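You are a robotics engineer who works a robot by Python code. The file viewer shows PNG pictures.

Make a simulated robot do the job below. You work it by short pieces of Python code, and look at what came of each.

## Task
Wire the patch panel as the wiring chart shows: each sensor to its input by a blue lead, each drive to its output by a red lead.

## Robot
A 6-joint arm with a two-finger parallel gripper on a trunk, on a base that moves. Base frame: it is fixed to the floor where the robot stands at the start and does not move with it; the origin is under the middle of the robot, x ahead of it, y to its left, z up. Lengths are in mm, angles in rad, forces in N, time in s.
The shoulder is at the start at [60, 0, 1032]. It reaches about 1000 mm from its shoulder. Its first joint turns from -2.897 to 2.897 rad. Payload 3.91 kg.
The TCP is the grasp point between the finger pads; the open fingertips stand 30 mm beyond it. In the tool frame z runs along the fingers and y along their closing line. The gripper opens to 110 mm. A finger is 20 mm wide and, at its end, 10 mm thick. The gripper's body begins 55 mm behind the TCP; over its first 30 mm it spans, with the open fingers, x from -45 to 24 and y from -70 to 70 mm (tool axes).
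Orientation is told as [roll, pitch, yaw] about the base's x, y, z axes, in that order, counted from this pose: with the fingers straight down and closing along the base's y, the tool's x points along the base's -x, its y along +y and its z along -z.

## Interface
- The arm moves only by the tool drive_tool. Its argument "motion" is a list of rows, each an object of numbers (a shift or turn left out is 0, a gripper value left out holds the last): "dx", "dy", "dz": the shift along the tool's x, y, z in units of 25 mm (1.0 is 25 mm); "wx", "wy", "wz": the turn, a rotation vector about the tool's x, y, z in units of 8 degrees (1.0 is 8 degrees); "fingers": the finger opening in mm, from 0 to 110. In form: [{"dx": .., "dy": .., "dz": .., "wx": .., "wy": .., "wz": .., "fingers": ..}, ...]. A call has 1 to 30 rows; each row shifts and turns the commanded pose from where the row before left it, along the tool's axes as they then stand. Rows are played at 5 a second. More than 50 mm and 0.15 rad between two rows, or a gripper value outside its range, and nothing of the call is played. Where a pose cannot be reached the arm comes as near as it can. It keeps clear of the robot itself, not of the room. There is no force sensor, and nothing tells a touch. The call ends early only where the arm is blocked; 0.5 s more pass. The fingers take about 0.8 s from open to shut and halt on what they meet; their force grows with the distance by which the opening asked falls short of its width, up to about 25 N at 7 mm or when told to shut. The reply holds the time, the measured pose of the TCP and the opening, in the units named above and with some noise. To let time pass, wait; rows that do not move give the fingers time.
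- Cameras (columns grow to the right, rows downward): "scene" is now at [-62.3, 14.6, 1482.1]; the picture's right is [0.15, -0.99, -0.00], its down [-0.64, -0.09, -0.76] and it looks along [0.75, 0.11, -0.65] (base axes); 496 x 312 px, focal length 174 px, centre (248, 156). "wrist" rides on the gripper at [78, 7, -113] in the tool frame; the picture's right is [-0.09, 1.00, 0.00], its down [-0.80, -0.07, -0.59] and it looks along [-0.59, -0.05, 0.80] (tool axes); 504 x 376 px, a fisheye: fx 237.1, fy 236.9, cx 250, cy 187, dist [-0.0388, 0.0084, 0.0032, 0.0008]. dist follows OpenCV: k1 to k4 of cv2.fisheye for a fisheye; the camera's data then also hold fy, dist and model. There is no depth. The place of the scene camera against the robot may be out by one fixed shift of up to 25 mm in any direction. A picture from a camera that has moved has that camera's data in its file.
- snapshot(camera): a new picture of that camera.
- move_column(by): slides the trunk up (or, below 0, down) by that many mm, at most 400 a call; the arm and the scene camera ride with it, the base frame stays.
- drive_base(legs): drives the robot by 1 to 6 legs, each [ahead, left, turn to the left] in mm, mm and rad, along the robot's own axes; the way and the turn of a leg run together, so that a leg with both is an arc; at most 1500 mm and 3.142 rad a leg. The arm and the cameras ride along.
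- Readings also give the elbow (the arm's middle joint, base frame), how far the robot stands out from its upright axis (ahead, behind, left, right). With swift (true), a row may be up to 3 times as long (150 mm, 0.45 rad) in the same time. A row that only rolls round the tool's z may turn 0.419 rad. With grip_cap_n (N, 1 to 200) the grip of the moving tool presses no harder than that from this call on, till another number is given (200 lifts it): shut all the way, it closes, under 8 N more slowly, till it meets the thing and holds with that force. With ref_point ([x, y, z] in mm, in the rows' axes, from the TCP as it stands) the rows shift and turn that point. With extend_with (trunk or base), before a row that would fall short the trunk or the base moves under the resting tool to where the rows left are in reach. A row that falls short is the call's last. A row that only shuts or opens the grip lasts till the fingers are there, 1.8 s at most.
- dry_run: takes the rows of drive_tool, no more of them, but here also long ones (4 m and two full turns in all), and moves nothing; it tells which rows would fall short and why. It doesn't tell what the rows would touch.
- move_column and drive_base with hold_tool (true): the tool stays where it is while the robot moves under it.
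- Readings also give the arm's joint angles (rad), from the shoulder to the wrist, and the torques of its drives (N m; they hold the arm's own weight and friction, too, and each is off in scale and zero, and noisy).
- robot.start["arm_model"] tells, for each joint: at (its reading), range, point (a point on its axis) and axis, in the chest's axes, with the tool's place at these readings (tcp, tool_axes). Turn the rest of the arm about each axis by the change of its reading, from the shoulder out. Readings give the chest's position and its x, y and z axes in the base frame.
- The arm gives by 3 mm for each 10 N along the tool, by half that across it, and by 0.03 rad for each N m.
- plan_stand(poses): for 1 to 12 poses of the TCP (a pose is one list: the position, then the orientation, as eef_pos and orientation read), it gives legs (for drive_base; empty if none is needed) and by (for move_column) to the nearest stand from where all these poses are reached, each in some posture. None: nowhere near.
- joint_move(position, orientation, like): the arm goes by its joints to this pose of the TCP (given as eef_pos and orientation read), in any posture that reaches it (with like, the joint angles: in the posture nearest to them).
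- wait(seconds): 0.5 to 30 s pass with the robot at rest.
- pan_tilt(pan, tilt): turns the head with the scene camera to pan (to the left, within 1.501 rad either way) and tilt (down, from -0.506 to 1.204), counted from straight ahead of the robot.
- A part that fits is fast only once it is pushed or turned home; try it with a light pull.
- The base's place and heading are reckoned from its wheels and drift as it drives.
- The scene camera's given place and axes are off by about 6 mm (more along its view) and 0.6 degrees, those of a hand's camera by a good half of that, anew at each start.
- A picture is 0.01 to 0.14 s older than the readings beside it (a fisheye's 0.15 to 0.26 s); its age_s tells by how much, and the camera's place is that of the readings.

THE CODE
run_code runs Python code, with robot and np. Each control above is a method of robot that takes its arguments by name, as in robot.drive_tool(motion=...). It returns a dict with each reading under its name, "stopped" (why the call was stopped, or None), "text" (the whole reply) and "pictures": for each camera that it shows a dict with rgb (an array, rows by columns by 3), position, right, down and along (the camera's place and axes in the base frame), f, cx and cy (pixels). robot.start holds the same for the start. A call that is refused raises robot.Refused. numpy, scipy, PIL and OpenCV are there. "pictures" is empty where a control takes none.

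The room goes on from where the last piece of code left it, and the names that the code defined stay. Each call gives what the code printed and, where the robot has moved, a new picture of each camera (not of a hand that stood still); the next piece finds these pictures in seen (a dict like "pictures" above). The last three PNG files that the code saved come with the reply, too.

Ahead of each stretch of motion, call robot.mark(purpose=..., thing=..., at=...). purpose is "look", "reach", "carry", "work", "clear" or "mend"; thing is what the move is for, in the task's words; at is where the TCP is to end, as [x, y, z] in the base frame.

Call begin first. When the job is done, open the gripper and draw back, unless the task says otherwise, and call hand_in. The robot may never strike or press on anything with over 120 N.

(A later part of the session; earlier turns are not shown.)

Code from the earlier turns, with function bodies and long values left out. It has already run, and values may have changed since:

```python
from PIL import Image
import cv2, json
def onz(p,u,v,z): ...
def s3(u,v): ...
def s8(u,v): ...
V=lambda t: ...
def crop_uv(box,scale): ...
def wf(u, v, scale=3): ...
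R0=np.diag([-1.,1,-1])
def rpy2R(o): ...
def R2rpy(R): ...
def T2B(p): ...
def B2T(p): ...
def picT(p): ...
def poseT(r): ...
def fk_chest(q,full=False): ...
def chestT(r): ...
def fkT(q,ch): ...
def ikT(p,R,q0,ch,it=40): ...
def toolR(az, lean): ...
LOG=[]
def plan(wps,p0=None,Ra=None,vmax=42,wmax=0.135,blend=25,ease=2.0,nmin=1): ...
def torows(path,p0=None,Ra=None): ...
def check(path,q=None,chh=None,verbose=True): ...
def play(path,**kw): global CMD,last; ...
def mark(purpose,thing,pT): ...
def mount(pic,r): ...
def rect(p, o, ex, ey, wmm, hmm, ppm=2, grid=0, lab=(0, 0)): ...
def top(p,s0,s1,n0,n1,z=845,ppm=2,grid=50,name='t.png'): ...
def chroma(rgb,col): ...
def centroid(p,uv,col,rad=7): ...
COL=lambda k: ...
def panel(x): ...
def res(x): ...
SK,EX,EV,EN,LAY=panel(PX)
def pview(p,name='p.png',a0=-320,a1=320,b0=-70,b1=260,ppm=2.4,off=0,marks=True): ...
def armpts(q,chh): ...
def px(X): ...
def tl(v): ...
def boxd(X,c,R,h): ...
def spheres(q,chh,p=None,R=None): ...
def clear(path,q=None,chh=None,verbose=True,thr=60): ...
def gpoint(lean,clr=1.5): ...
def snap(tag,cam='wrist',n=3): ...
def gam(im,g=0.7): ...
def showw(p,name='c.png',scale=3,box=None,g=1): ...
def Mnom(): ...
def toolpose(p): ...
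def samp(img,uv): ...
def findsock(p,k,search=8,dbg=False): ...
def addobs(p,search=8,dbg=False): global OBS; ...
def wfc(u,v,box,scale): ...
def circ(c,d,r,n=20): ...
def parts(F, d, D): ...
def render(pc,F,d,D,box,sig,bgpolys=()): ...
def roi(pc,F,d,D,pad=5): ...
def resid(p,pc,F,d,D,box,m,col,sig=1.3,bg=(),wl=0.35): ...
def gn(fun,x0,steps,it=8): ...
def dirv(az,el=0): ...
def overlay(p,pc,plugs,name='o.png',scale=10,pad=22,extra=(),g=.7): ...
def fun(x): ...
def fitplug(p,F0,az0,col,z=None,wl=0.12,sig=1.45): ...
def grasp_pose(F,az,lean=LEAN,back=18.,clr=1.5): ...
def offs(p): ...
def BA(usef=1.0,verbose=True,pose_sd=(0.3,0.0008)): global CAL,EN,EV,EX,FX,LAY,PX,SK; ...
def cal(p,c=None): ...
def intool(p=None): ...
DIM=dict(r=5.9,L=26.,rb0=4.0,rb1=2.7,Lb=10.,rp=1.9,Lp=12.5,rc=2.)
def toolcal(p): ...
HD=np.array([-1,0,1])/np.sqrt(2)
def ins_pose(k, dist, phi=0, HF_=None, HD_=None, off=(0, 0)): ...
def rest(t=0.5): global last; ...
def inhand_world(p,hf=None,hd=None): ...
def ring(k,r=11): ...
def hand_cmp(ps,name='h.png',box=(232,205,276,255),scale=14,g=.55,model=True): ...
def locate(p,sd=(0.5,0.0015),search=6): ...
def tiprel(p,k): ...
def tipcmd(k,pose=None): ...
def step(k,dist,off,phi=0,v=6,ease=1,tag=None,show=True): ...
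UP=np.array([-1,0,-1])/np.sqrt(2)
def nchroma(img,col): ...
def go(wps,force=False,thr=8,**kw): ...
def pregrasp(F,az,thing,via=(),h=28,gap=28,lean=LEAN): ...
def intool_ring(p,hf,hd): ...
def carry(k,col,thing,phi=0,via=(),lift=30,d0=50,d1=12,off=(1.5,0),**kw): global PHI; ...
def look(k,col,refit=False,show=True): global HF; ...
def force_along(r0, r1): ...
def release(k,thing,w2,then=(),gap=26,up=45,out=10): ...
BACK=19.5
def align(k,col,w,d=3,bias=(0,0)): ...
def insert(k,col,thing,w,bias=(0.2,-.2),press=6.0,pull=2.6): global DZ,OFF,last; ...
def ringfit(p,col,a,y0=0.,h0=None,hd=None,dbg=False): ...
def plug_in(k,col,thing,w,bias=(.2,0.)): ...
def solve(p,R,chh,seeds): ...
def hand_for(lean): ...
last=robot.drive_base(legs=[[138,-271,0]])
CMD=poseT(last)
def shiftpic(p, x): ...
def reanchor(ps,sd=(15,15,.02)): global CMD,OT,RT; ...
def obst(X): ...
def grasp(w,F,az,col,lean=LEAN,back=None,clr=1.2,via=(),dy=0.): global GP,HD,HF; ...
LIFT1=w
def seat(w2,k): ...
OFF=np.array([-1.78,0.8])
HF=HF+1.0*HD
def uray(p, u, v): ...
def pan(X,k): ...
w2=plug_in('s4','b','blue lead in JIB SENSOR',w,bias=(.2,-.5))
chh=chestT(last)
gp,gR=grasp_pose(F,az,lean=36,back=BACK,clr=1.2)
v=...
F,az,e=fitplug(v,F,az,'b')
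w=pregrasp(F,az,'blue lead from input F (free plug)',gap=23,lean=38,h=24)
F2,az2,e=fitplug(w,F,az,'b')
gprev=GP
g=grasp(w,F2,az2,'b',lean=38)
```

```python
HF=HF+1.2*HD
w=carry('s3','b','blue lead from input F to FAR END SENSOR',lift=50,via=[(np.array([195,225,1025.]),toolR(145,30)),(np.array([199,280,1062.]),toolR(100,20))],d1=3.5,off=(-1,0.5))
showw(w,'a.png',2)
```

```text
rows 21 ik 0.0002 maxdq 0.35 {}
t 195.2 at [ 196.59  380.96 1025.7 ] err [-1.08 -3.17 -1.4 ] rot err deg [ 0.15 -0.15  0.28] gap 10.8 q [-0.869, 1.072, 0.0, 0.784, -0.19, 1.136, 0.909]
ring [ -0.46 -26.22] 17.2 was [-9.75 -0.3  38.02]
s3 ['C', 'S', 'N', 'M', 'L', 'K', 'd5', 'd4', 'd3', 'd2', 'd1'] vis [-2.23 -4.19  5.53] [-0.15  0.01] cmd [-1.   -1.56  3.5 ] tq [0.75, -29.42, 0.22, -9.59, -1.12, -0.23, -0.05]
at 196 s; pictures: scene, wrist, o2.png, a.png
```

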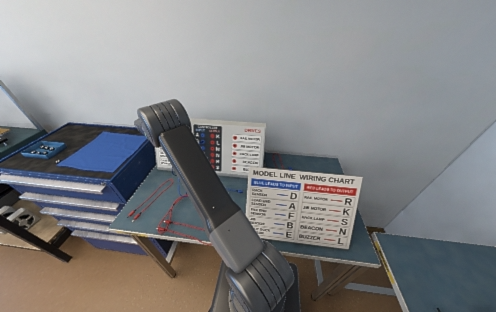

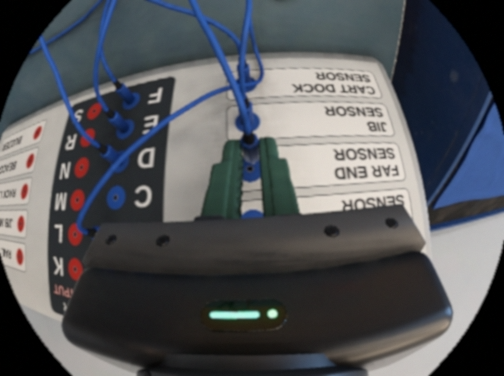

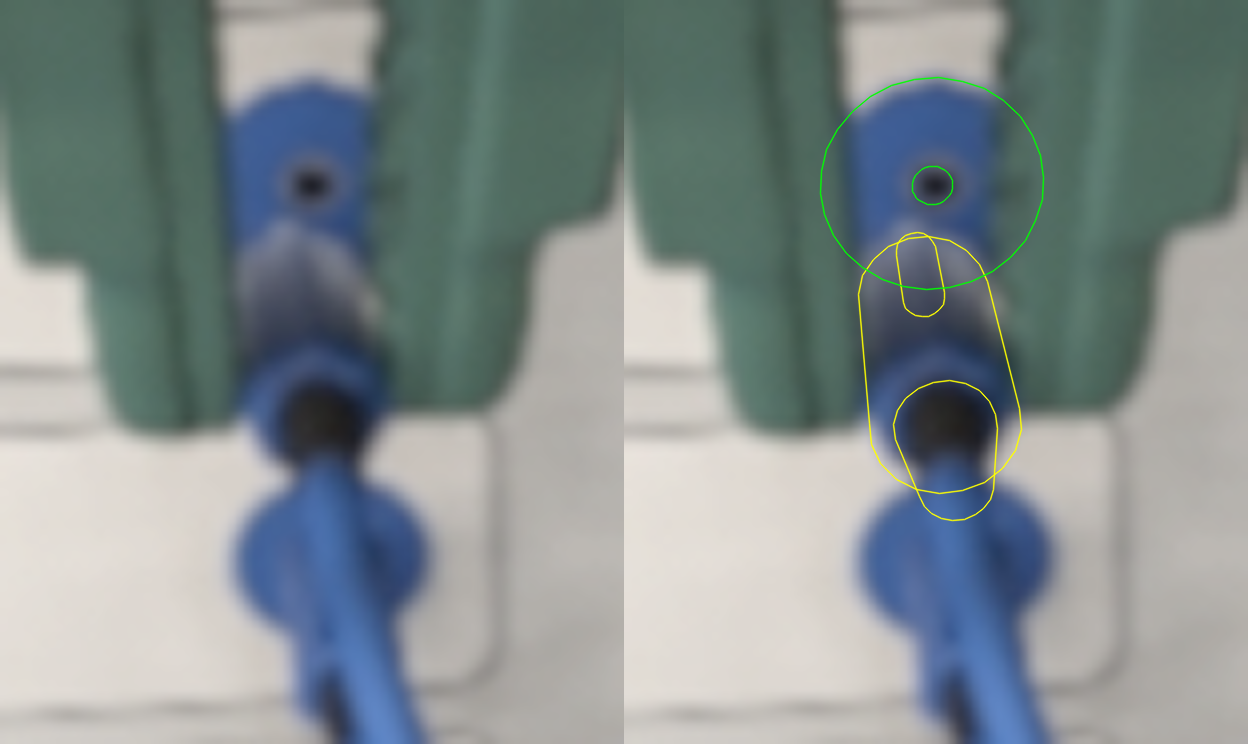

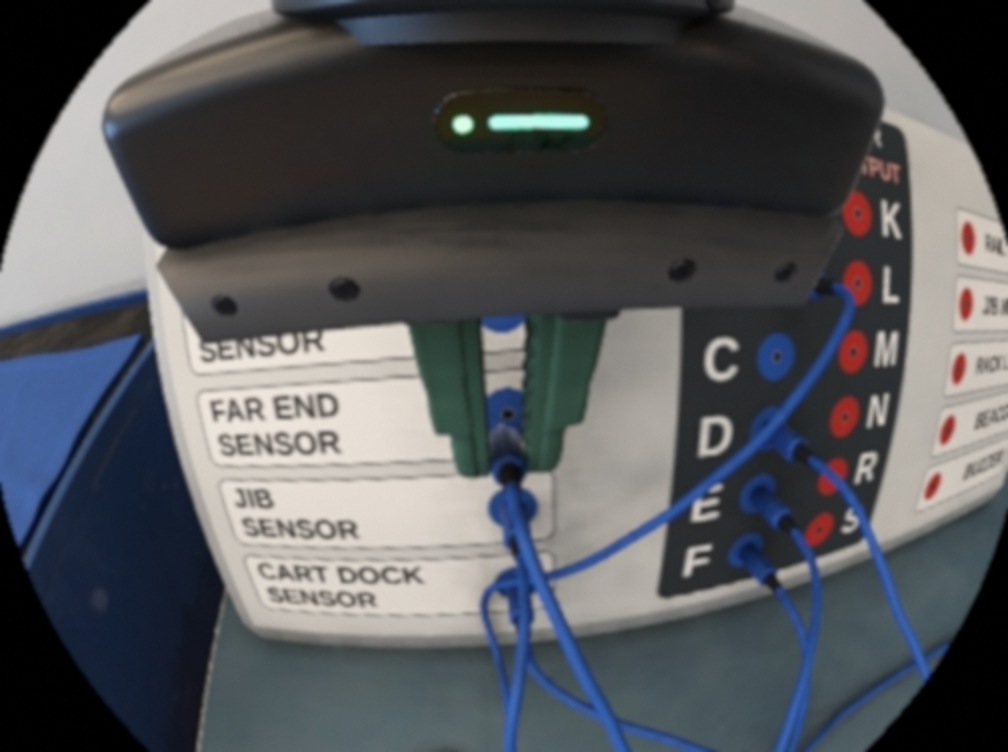

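```python
def tipfix(w,k,right=0.,up=0.):
    # turn the in-hand model about the plug's rear face so that the pin's tip moves by (right, up) mm
    global HF,HD
    b=HF-DIM['L']*HD;u=np.cross([0,1.,0],HD);u=u if u@UP>0 else -u
    d=HD*(DIM['L']+DIM['Lp'])+up*u;HD=d/np.linalg.norm(d);HF=b+DIM['L']*HD+np.array([0,-right,0])
    v,ang=tiprel(w,k);w['vis']=v;w['err']=v-tipcmd(k);print('vis',v,ang,'HD lean',np.degrees(np.arctan2(HD[2],-HD[0])))
tipfix(w,'s3',-.3,1.3)
w=align('s3','b',w,d=2.5,bias=(.2,0))
```

```text
vis [-2.54 -2.89  5.55] [-0.16  1.95] HD lean 36.066072086617055
t 196.8 at [ 199.32  386.29 1029.  ] err [-1.07 -3.23 -0.39] rot err deg [ 0.2  -0.15  0.4 ] gap 10.8 q [-0.852, 1.082, 0.0, 0.745, -0.157, 1.183, 0.874]
s3 ['C', 'S', 'N', 'M', 'L', 'K', 'd5', 'd4', 'd3', 'd2', 'd1'] vis [1.07 0.99 3.06] [-0.22  0.08] cmd [1.44 2.63 0.47] tq [0.47, -28.99, 0.58, -9.31, -1.19, -0.17, -0.01]
at 197 s; pictures: scene, wrist, o2.png
```

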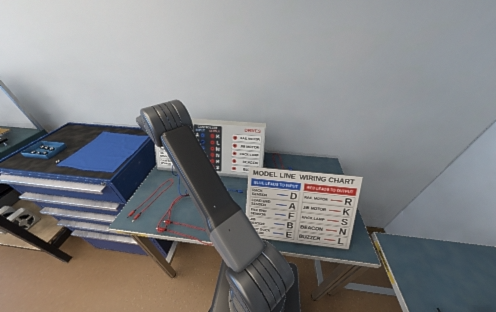

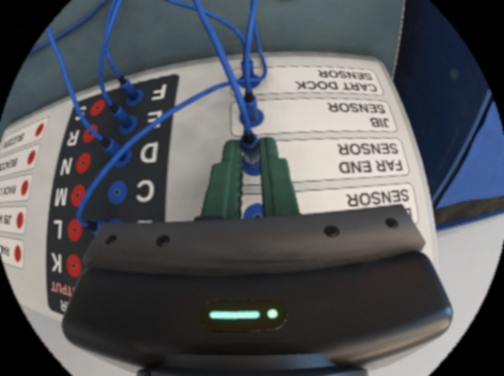

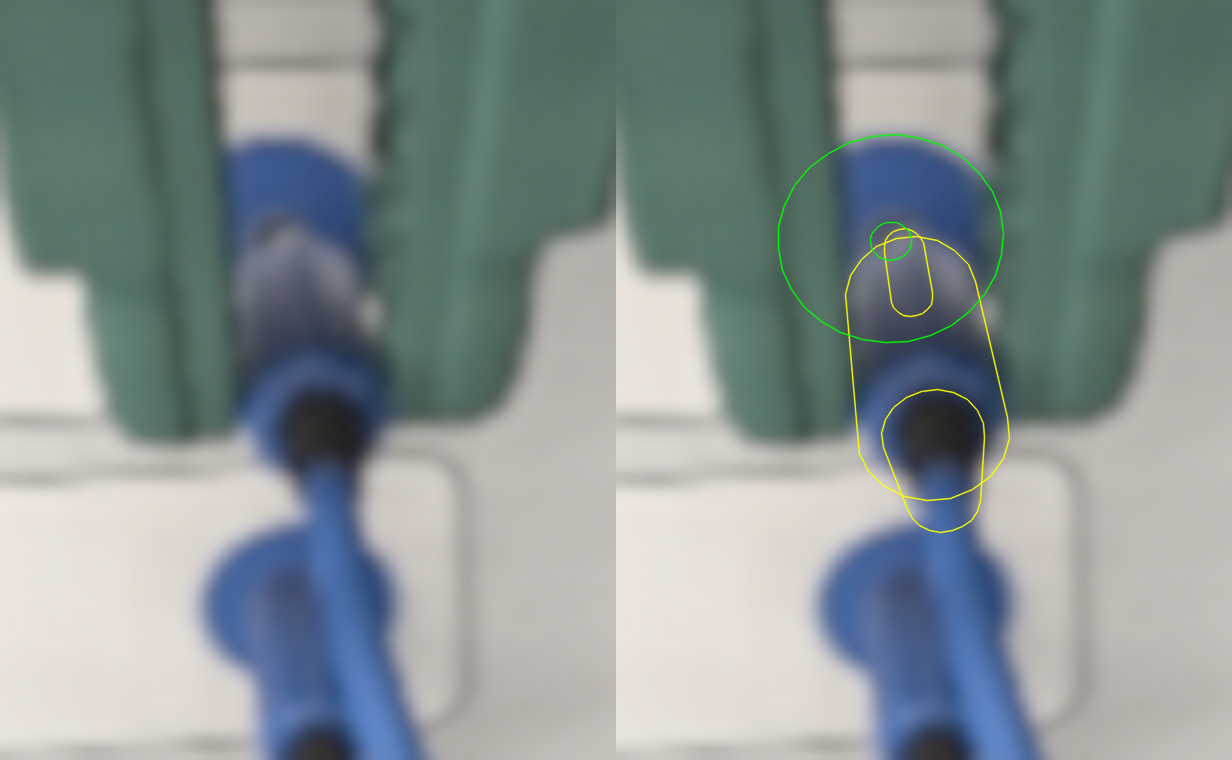

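```python
w2=plug_in('s3','b','blue lead in FAR END SENSOR',w,bias=(.2,-.2))
```

```text
t 198.5 at [ 199.14  395.37 1024.2 ] err [-0.34 -3.68  0.55] rot err deg [-0.2   0.02  0.49] gap 10.8 q [-0.841, 1.108, 0.0, 0.702, -0.148, 1.201, 0.859]
 half way: force 4.2 meas [-0.04  0.23 -6.93]
t 199.5 at [ 197.93  403.42 1021.6 ] err [-1.51 -6.07  2.8 ] rot err deg [-0.72 -0.27  0.43] gap 10.8 q [-0.834, 1.134, 0.0, 0.656, -0.143, 1.227, 0.846]
 pressed: force 14.0 meas [ -0.99   0.89 -15.09]
t 200.2 at [ 199.7   400.28 1019.8 ] err [ 0.23 -2.37 -2.18] rot err deg [-0.03  0.02  0.43] gap 10.8 q [-0.836, 1.119, 0.0, 0.689, -0.148, 1.199, 0.853]
s3 ['C', 'S', 'N', 'L', 'K', 'd5', 'd4', 'd3', 'd2'] vis [  0.37  -0.29 -13.93] [-0.37  0.06] cmd [  0.56   1.44 -14.56] tq [1.11, -32.4, 0.25, -9.05, -1.77, 0.5, 0.1]
 pulled: force -0.6 depth -13.9 seat -14.0
at 201 s; pictures: scene, wrist, o2.png
```

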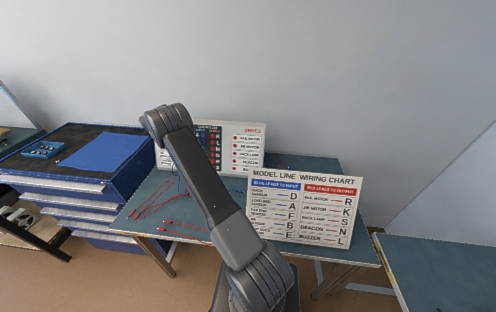

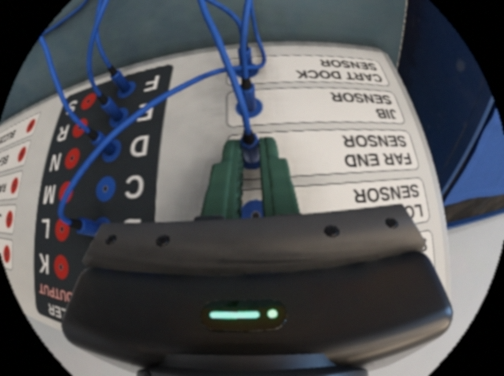

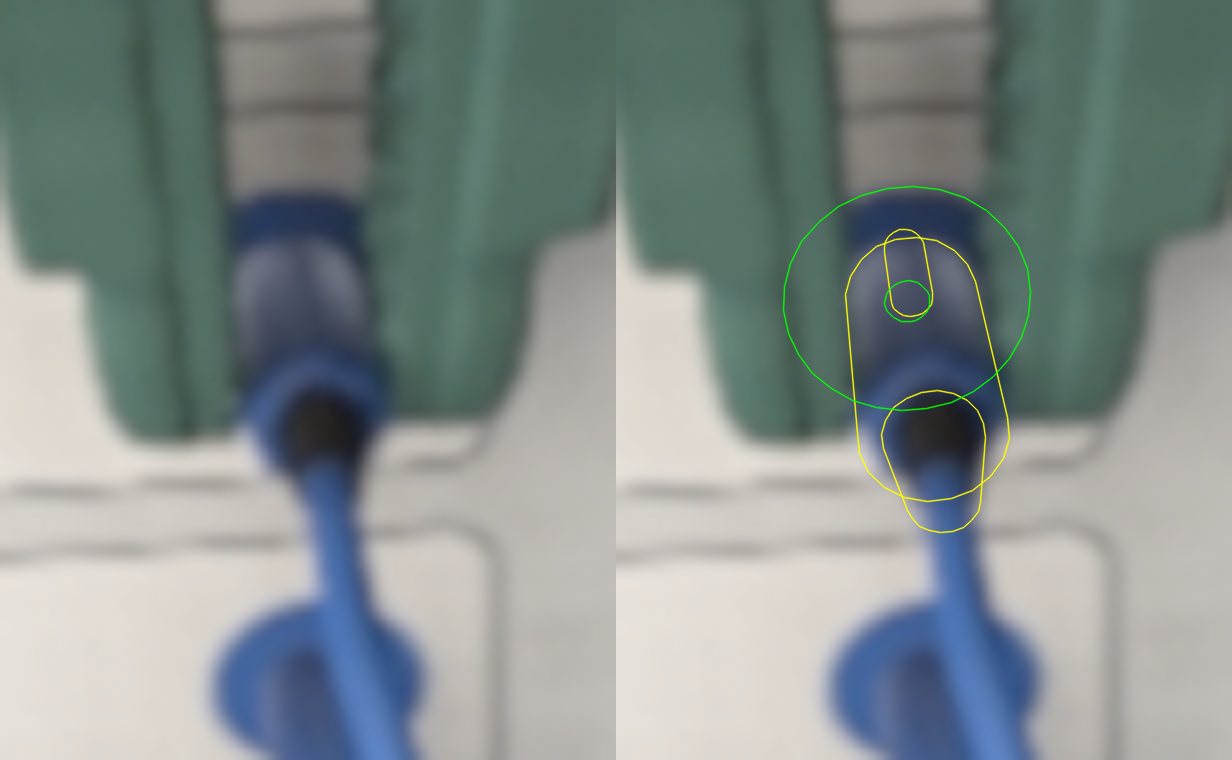

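```python
r0_=dict(last)
def insert(k,col,thing,w,bias=(0.2,-.2),press=6.0,pull=3.2):
    global OFF,DZ,last,R0
    R0=r0=last;OFF=-w['err'][:2]+np.array(bias);DZ=-w['err'][2]
    mark('work','press home: '+thing,ins_pose(k,-12.5,PHI)[0])
    P_=lambda d:ins_pose(k,d+DZ,PHI,off=OFF)
    d0=w['vis'][2]
    path=[P_(d)+(None,) for d in ([max(d0-1.5,1.5),1.] if d0>3.5 else [1.2] if d0>1.7 else [])+[-2,-5,-8]]
    if not play(path): return None
    f=force_along(r0,last);m=tipcmd(k,poseT(last));print(' half way: force',round(f,1),'meas',m)
    if f>12 or m[2]>-3.0: print('NOT IN');return None
    play(plan([P_(-13.5-press)],vmax=4,ease=1));f=force_along(r0,last);m=tipcmd(k,poseT(last));print(' pressed: force',round(f,1),'meas',m)
    tgt=-13.5-press
    if f<12.5:
        tgt-=3;play([P_(tgt)+(None,)]);f=force_along(r0,last);m=tipcmd(k,poseT(last));print(' pressed more: force',round(f,1),'meas',m)
    home=0.5*(m[2]-0.4)+0.5*(tgt+0.42*f)
    mark('work','light pull: '+thing,ins_pose(k,-12.5,PHI)[0])
    play(plan([P_(home+pull)],vmax=6,ease=1));f=force_along(r0,last)
    if f>-2.5: play([P_(home+pull+min((f+4.5)*.45,3))+(None,)])
    rest()
    f=force_along(r0,last);w2=look(k,col);print(' pulled: force',round(f,1),'depth',round(w2['vis'][2],1),'seat',round(seat(w2,k),1))
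    w2['force']=f;return w2
mark('work','light pull: blue lead in FAR END SENSOR',ins_pose('s3',-12.5,0)[0])
play([ins_pose('s3',-12.2,0,off=OFF)+(None,)]);rest();print(force_along(r0_,last))
w2=look('s3','b',show=False);print(seat(w2,'s3'))
top(cal(LIFT1),660,1140,240,620,z=853,ppm=2.6);showw(LIFT1,'a.png',2)
print(LIFT1['position'],[ (i,LOG[i]['position'].round()) for i in (49,50,52,53,55)])
```

```text
t 201.1 at [ 199.84  400.02 1019.7 ] err [ 0.37 -0.49 -3.27] rot err deg [0.31 0.25 0.53] gap 10.8 q [-0.838, 1.112, 0.0, 0.705, -0.154, 1.183, 0.857]
-6.371553504743714
s3 ['C', 'S', 'N', 'L', 'K', 'd5', 'd4', 'd3', 'd2'] vis [  0.42  -0.22 -13.71] [-0.54  0.4 ] cmd [  0.56   1.44 -12.2 ] tq [0.13, -33.32, 0.56, -7.95, -1.24, 1.61, 0.03]
-13.84488402808873
[ 930.44  307.11 1290.8 ] [(49, array([ 745.,  260., 1305.])), (50, array([955., 487., 963.])), (52, array([ 930.,  307., 1291.])), (53, array([ 897.,  217., 1523.])), (55, array([ 513.,   63., 1527.]))]
at 202 s; pictures: scene, wrist, t.png, a.png
```

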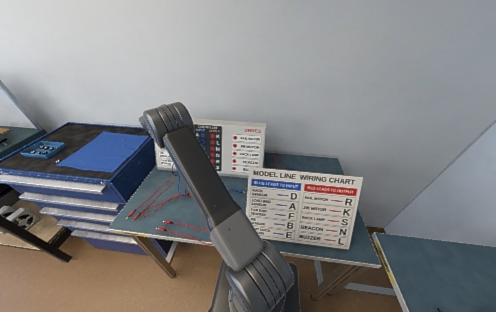

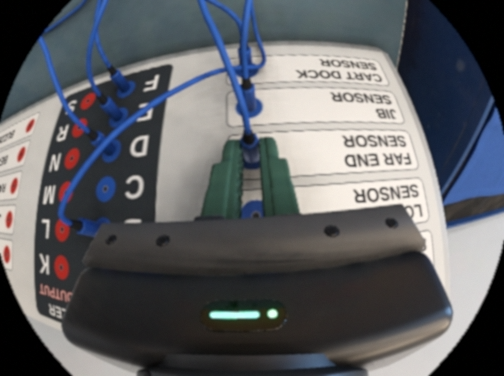

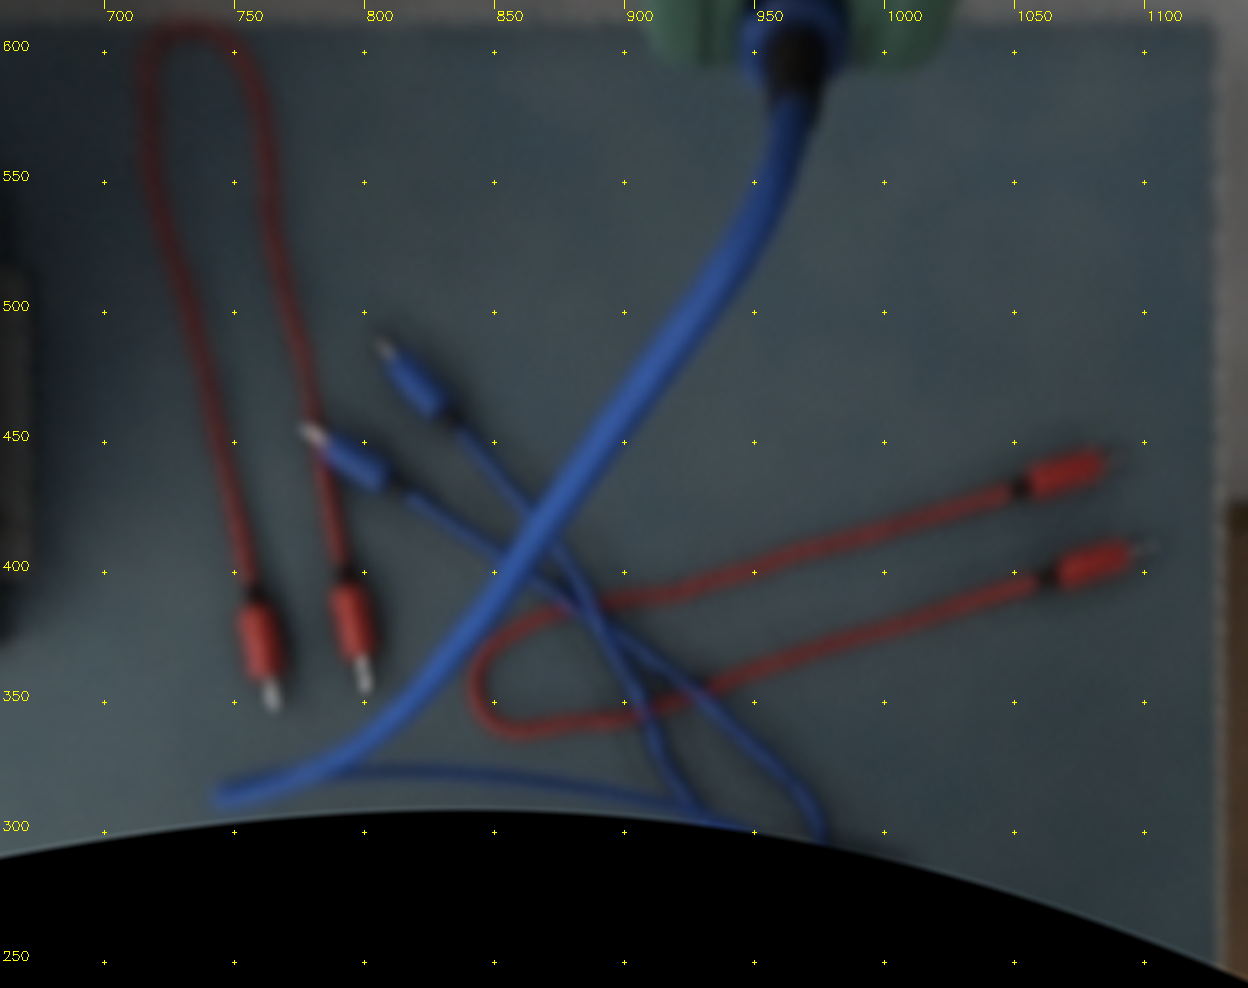

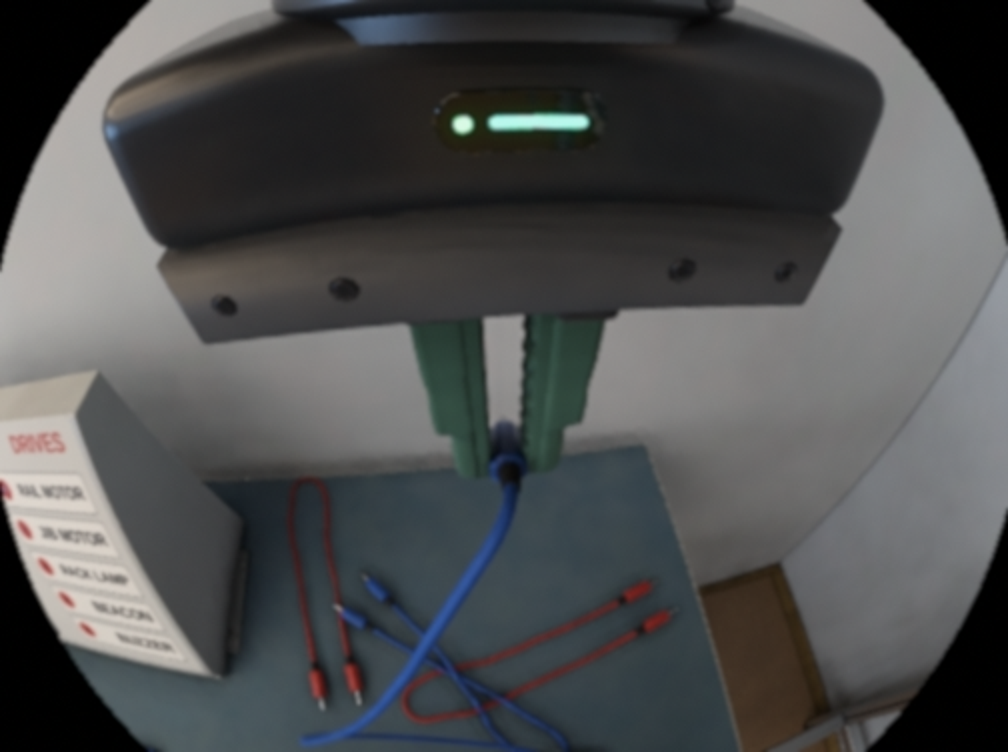

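```python
F,az,e=fitplug(LIFT1,(811,481),134,'b');print(F,az,e)
chh=chestT(last)
for lean in (45,40,36,33,30):
    gp,gR=grasp_pose(F,az,lean=lean,back=BACK,clr=1.2)
    q,e=ikT(gp,gR,[-0.2,1.0,0,1.0,.5,1.0,-.6],chh,100)
    X,rad,nm=spheres(q,chh,gp,gR);print(lean,q,round(e,5),{k:(round((d-rad).min()),nm[(d-rad).argmin()]) for k,d in obst(X).items() if (d-rad).min()<90})
```

```text
[813.14 478.91 856.  ] 133.04245910356548 2.2164651877971933
45 [ 0.4   1.15  0.    1.12  1.07  0.84 -1.91] 9e-05 {'chart': (35, 'elbow'), 'strut': (66, 'forearm'), 'table': (29, 'cam')}
40 [ 0.37  1.13  0.    1.12  0.95  0.81 -1.79] 0.0 {'chart': (43, 'elbow'), 'strut': (77, 'forearm'), 'table': (42, 'cam')}
36 [ 0.34  1.12  0.    1.12  0.84  0.79 -1.69] 0.0 {'chart': (48, 'elbow'), 'strut': (84, 'forearm'), 'table': (53, 'cam')}
33 [ 0.32  1.11  0.    1.12  0.77  0.78 -1.61] 3e-05 {'chart': (52, 'elbow'), 'strut': (90, 'forearm'), 'table': (61, 'cam')}
30 [ 0.3   1.11  0.    1.11  0.69  0.77 -1.53] 0.0 {'chart': (54, 'elbow'), 'table': (68, 'body')}
at 202 s; pictures: none, as the robot has not moved
```

```python
gp,gR=grasp_pose(F,az,lean=35,back=BACK,clr=1.2)
then=[(np.array([250,310,1150.]),toolR(90,15),26),(np.array([520,330,1215.]),toolR(95,15),26),(np.array([760,400,1190.]),toolR(115,22),26),(gp+[0,-10,150],toolR(az,30),26),(gp+[0,0,60],gR,26,25)]
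p1,R1=ins_pose('s3',w2['vis'][2]+DZ,PHI,off=OFF);pb=p1-45*R1[:,2]+10*EN
path=plan([(pb,R1,None,28)]+then,p0=p1,Ra=R1);qs,wst,b=clear(path,thr=100);print(wst,np.abs(np.diff(qs,axis=0)).max(0))
if all(x[0]>18 for x in b.values()) and wst<2e-3:
    v=release('s3','blue lead in FAR END SENSOR',w2,then=then)
    F,az,e=fitplug(v,F,az,'b');print(F,az,e)
    overlay(v,cal(v),[(F,dirv(az))],'o.png',8,24)
    showw(v,'a.png',2)
    sc=snap('sc','scene',8)
    im=gam(np.clip(sc['frgb'],0,255),.8)[110:260,100:300]
    Image.fromarray(cv2.resize(im,None,fx=6,fy=6,interpolation=cv2.INTER_CUBIC)).save('b.png')
```

```text
rows 28 ik err 0.0002 max dq [0.1  0.1  0.   0.12 0.08 0.03 0.18] 
 qmin [-0.89  0.39  0.    0.69 -0.21  0.84 -1.57] 
 qmax [0.33 1.11 0.   1.4  0.76 1.24 0.93] 
 qend [ 0.33  1.01  0.    1.14  0.76  0.84 -1.57]
 clear {'chart': (87, 'elbow', 27), 'strut': (89, 'cam', 22), 'panel': (28, 'body', 0)}
0.00019224371457008692 [0.1  0.1  0.   0.12 0.08 0.03 0.18]
rows 29 ik 0.0002 {'panel': (22, 'body', 0)}
t 208.4 at [833.91 454.14 941.8 ] err [ 0.11 -2.65  0.29] rot err deg [-0.09  0.11 -0.03] gap 25.5 q [0.325, 1.004, 0.0, 1.148, 0.757, 0.836, -1.571]
[812.97 478.75 856.  ] 131.8340750835716 5.460448658930137
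at 209 s; pictures: scene, wrist, o.png, a.png, b.png
```

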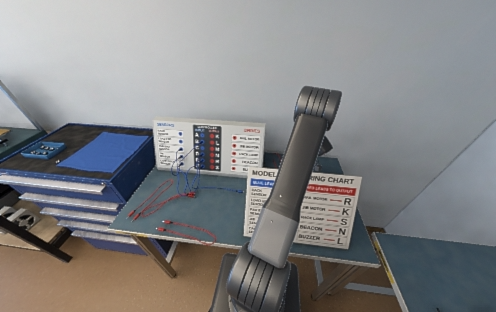

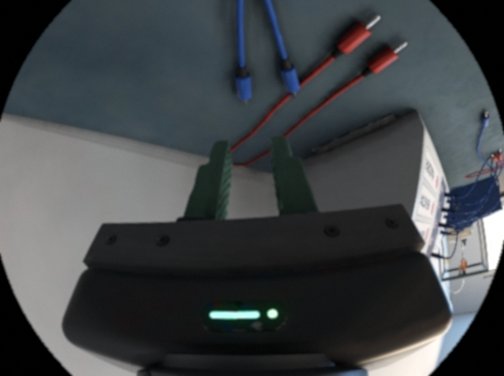

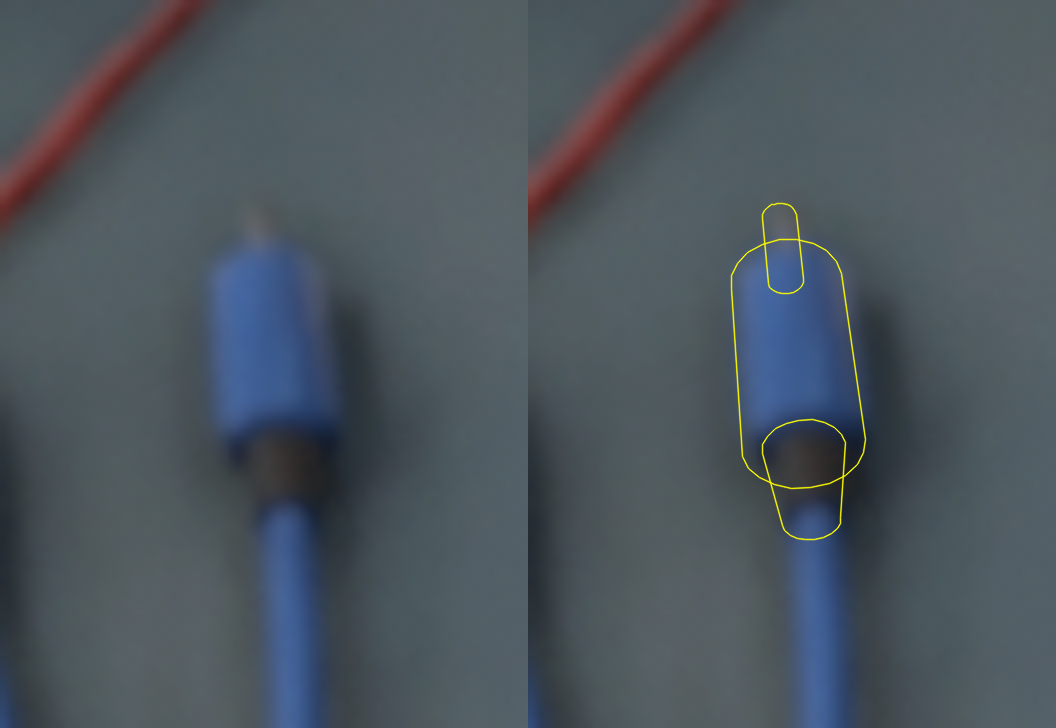

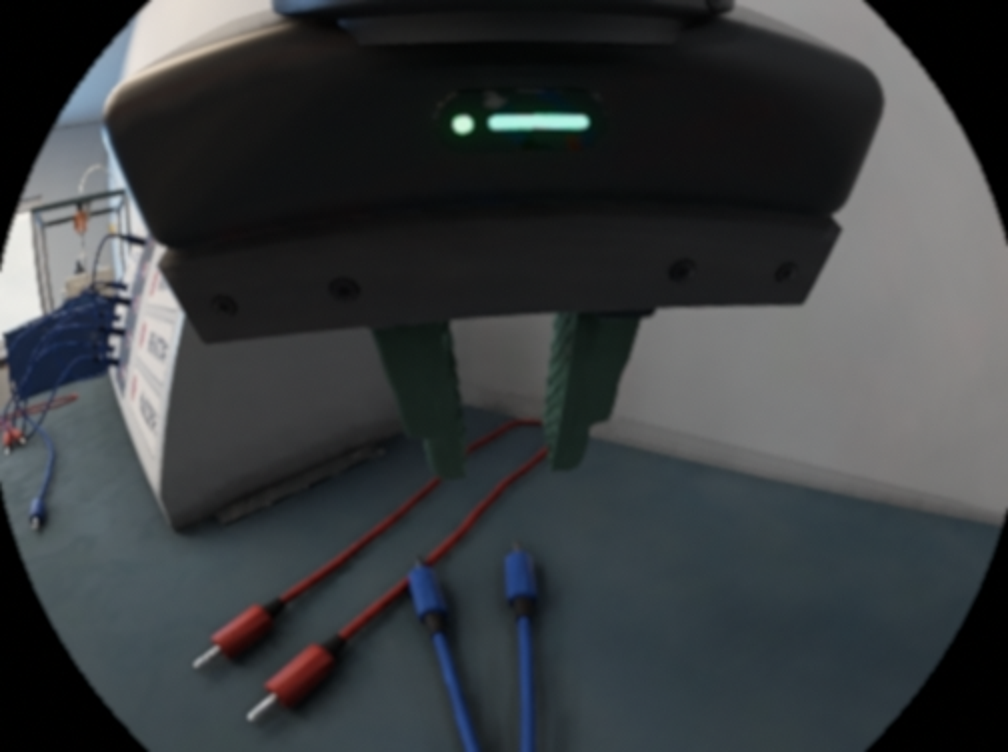

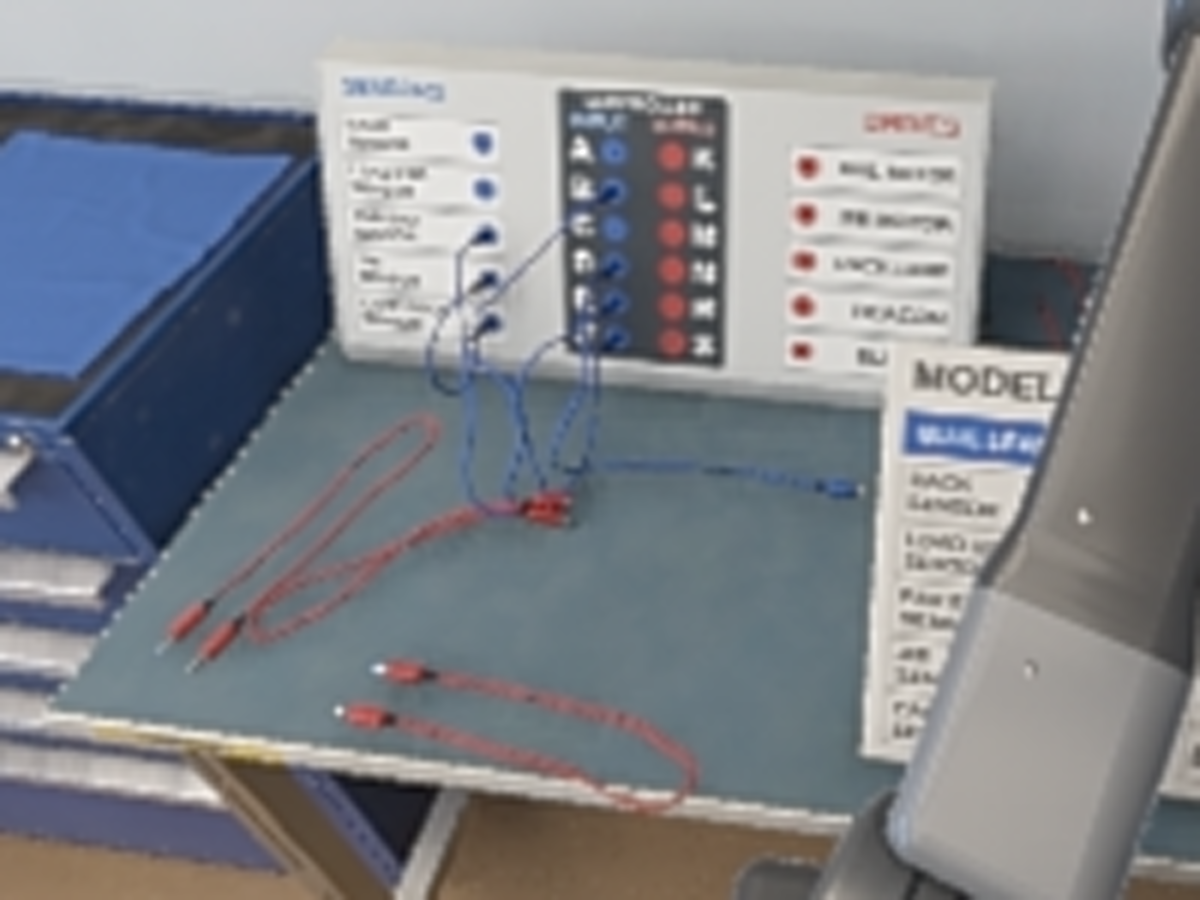

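```python
gprev=GP
gp,gR=grasp_pose(F,az,lean=35,back=BACK,clr=1.2);mark('reach','last blue lead (behind the chart)',gp)
g=grasp(v,F,az,'b',lean=35)
hand_cmp([gprev,g])
```

```text
t 211.3 at [832.28 458.85 883.2 ] err [-0.82 -0.79  2.13] rot err deg [-0.14 -0.26  0.27] gap 9.9 q [0.319, 1.11, 0.0, 1.124, 0.808, 0.763, -1.632]
gap 9.9 tool-target [0.03 2.92 1.03] a 29.0 from table [-8.06  1.82 37.82] ring [  0.4  -26.89] 10.1 HF [-8.33 -0.3  38.65]
at 212 s; pictures: scene, wrist, h.png
```

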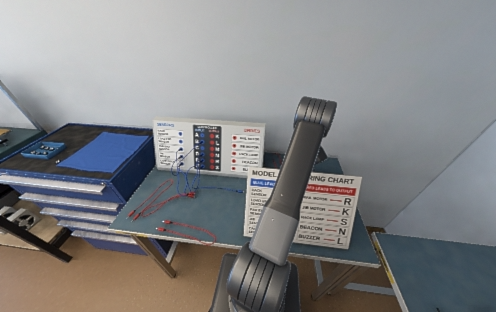

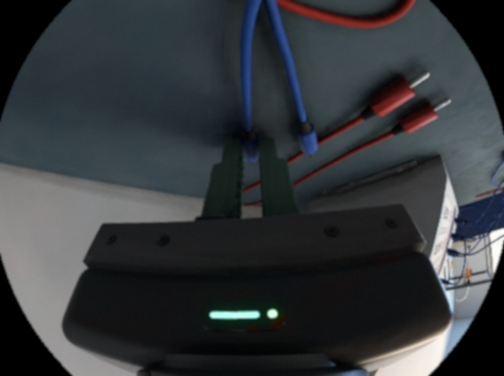

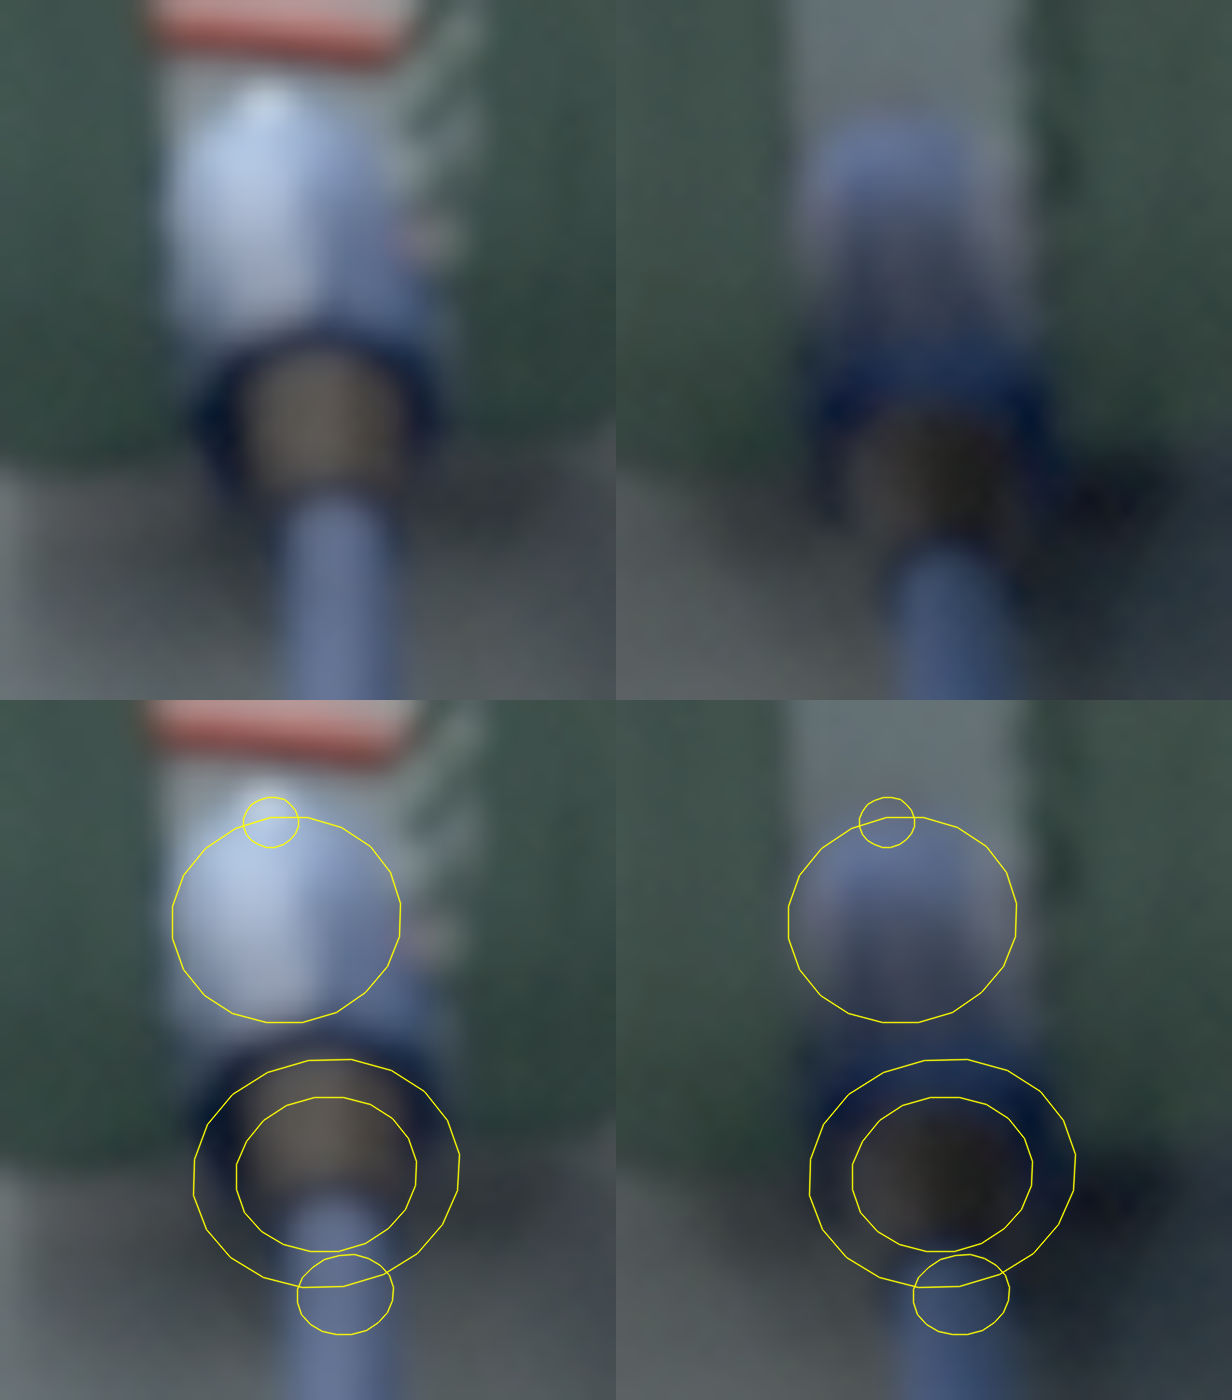

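```python
mark('carry','last blue lead to input A',ins_pose('A',-12.5,0)[0])
go([(CMD[0]+[3,-3,50],CMD[1],None,25),(np.array([880,400,1080.]),toolR(118,30)),(np.array([900,350,1300.]),toolR(98,26)),(np.array([880,335,1455.]),toolR(90,24))]);rest()
LIFT2=snap('lift');showw(LIFT2,'a.png',2)
sc=snap('sc','scene',4)
```

```text
rows 18 ik 0.0001 maxdq 0.11 {}
t 216.0 at [ 879.76  337.29 1457.  ] err [-0.24  2.29  2.  ] rot err deg [ 0.06 -0.05  0.03] gap 9.9 q [0.298, 0.387, 0.0, 0.71, 0.126, 1.642, -0.281]
at 217 s; pictures: scene, wrist, a.png
```

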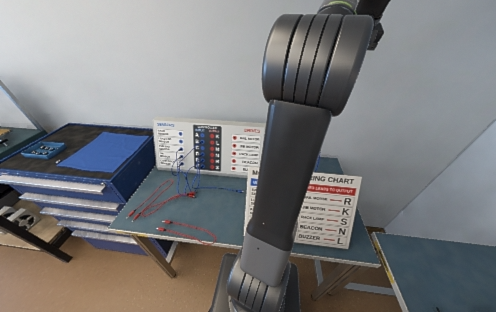

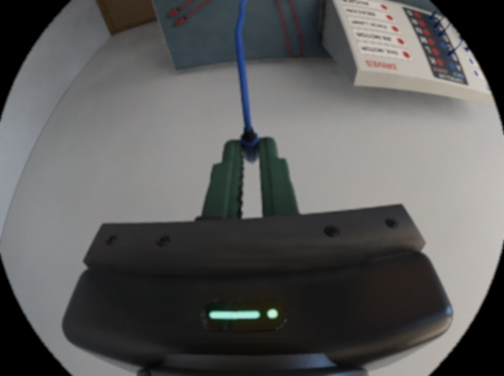

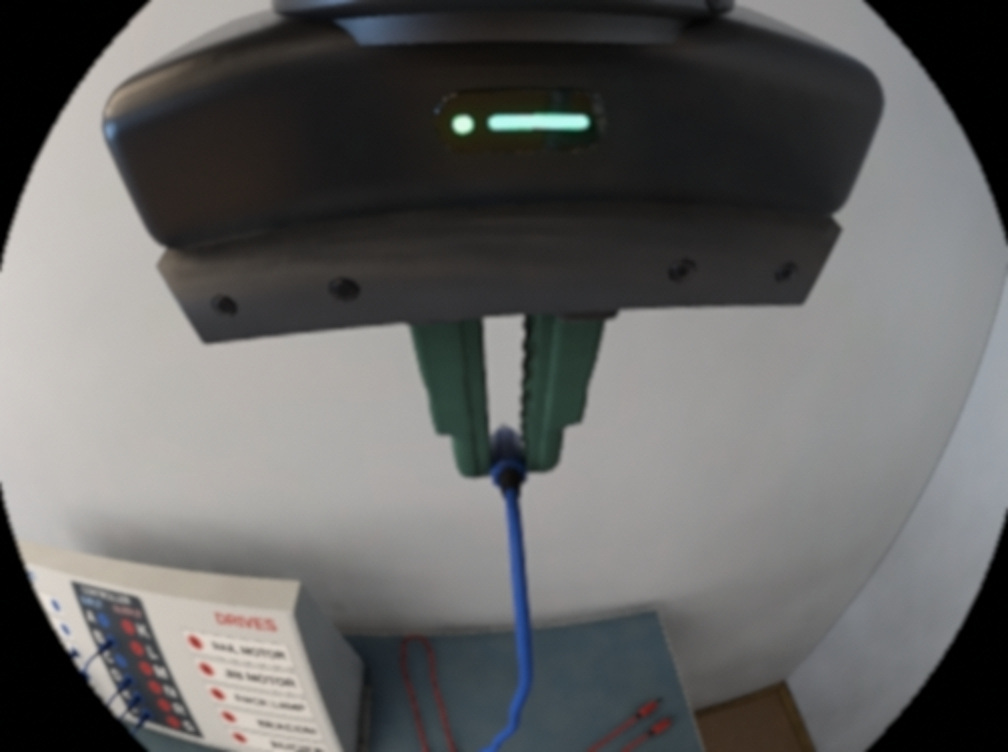

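```python
HF=HF+0.8*HD
via=[(np.array([585,332,1455.]),toolR(90,24),None,34),(np.array([535,205,1450.]),toolR(90,24),None,30),(np.array([505,195,1360.]),toolR(90,22),None,30),(np.array([410,255,1230.]),toolR(90,15),None,36)]
w=carry('A','b','last blue lead to input A',lift=0,via=via,d1=4,off=(-.5,1.5))
showw(w,'a.png',2)
```

```text
rows 31 ik 0.0001 maxdq 0.09 {}
t 224.8 at [ 318.77  421.44 1108.4 ] err [-1.95 -1.83  0.01] rot err deg [ 0.12 -0.26  0.27] gap 9.9 q [-0.684, 0.902, 0.0, 0.855, -0.115, 1.244, 0.689]
ring [ -0.34 -27.16] 12.8 was [-8.98 -0.3  39.11]
A ['C', 'S', 'R', 'N', 'M', 'L', 'K', 'd5', 'd4', 'd3', 's2', 'd2', 's1', 'd1'] vis [-2.27  0.54  5.99] [-0.18  0.09] cmd [-0.5   1.43  4.  ] tq [0.54, -26.69, 0.67, -9.25, -1.12, -0.14, -0.02]
at 225 s; pictures: scene, wrist, o2.png, a.png
```

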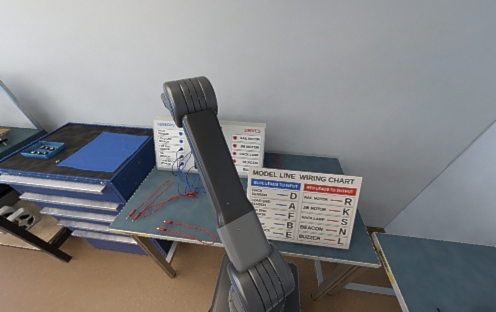

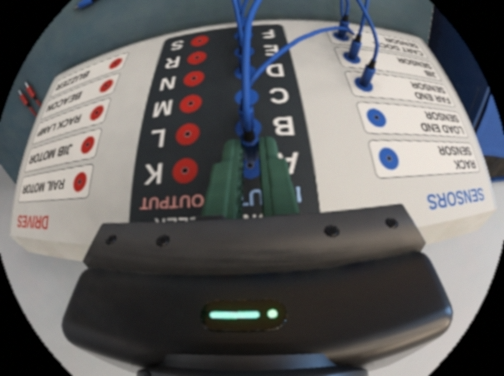

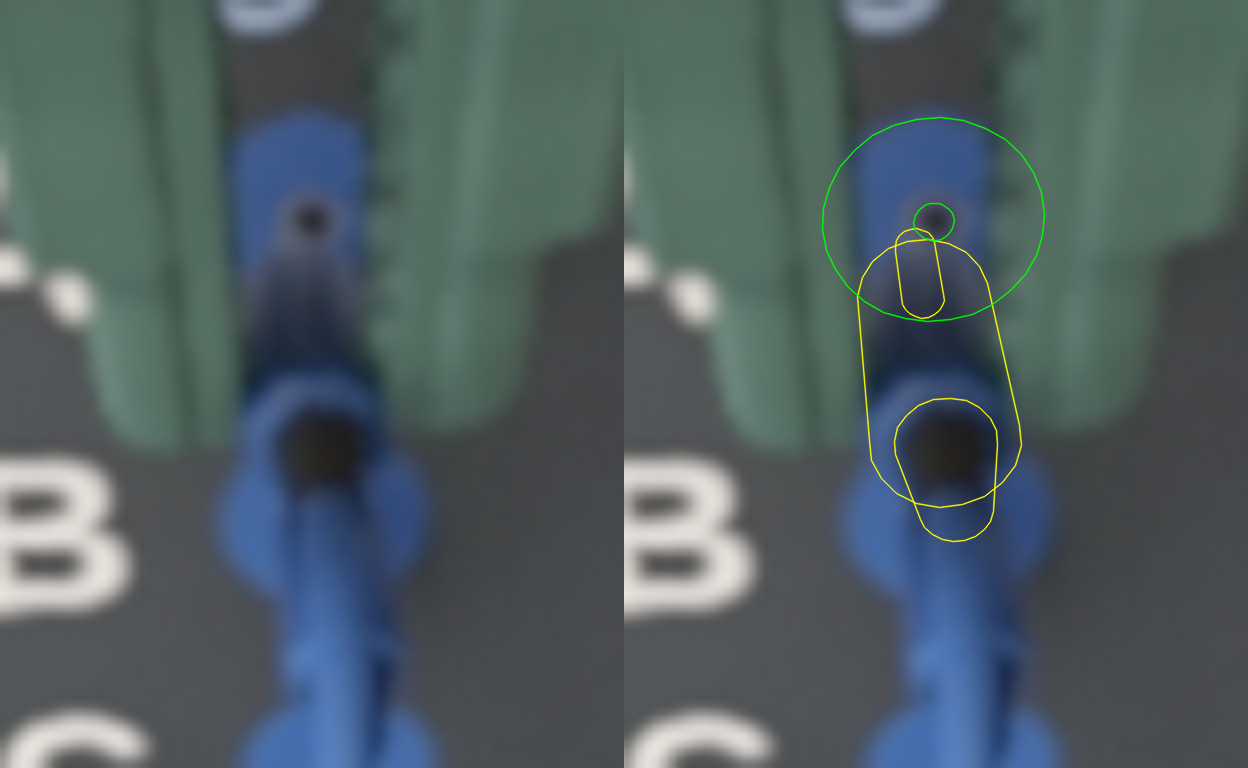

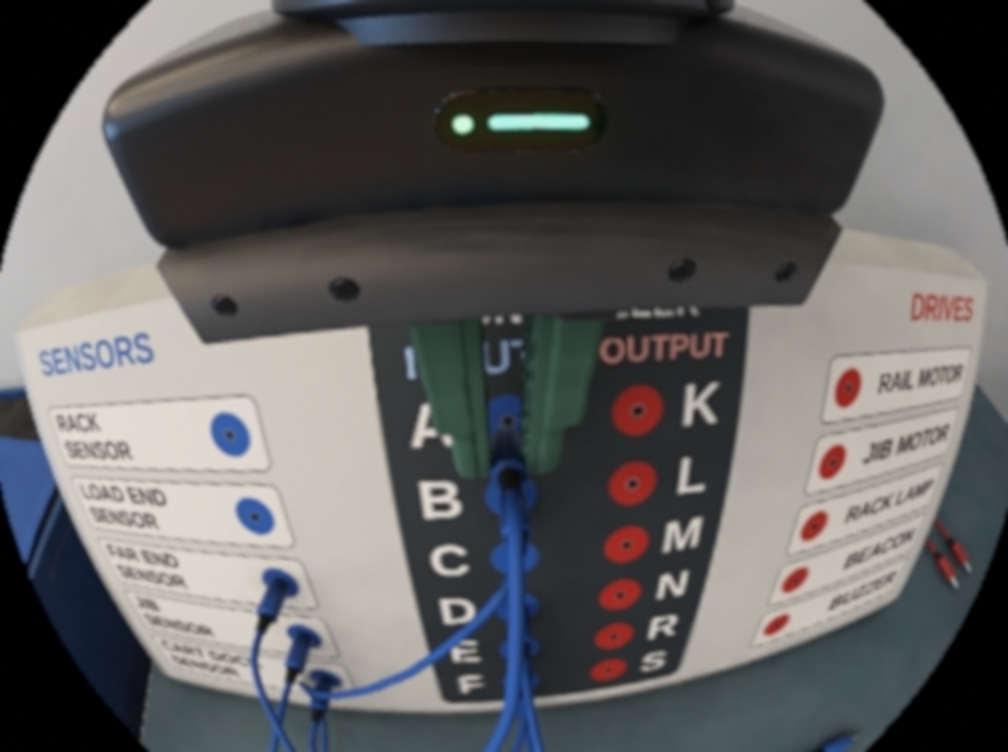

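```python
w2=plug_in('A','b','blue lead in input A',w,bias=(.0,-.3))
```

```text
t 226.0 at [ 322.63  423.96 1106.5 ] err [-0.36 -2.13  0.35] rot err deg [ 0.12 -0.26  0.27] gap 9.9 q [-0.679, 0.906, 0.0, 0.855, -0.115, 1.241, 0.682]
A ['C', 'S', 'R', 'N', 'M', 'L', 'K', 'd5', 'd4', 'd3', 's2', 'd2', 's1', 'd1'] vis [ 1.14 -0.15  2.26] [-0.21  0.02] cmd [1.77 0.58 0.51] tq [0.59, -27.22, 0.54, -9.14, -1.14, -0.14, -0.06]
Traceback (most recent call last):
  File "code97", line 10, in insert
    if not play(path): return None
           ~~~~^^^^^^
  File "code8", line 49, in play
    p,R=poseT(last)
        ~~~~~^^^^^^
  File "code7", line 14, in poseT
    def poseT(r): return B2T(r['eef_pos']), RT.T@rpy2R(r['orientation'])
                                                 ~~~~~^^^^^^^^^^^^^^^^^^
  File "code7", line 4, in rpy2R
    def rpy2R(o): return Rot.from_euler('xyz',o).as_matrix()@R0
                         ~~~~~~~~~~~~~~~~~~~~~~~~~~~~~~~~~~~^~~
ValueError: matmul: Input operand 1 does not have enough dimensions (has 0, gufunc core with signature (n?,k),(k,m?)->(n?,m?) requires 1)
at 228 s; pictures: scene, wrist, o2.png
```

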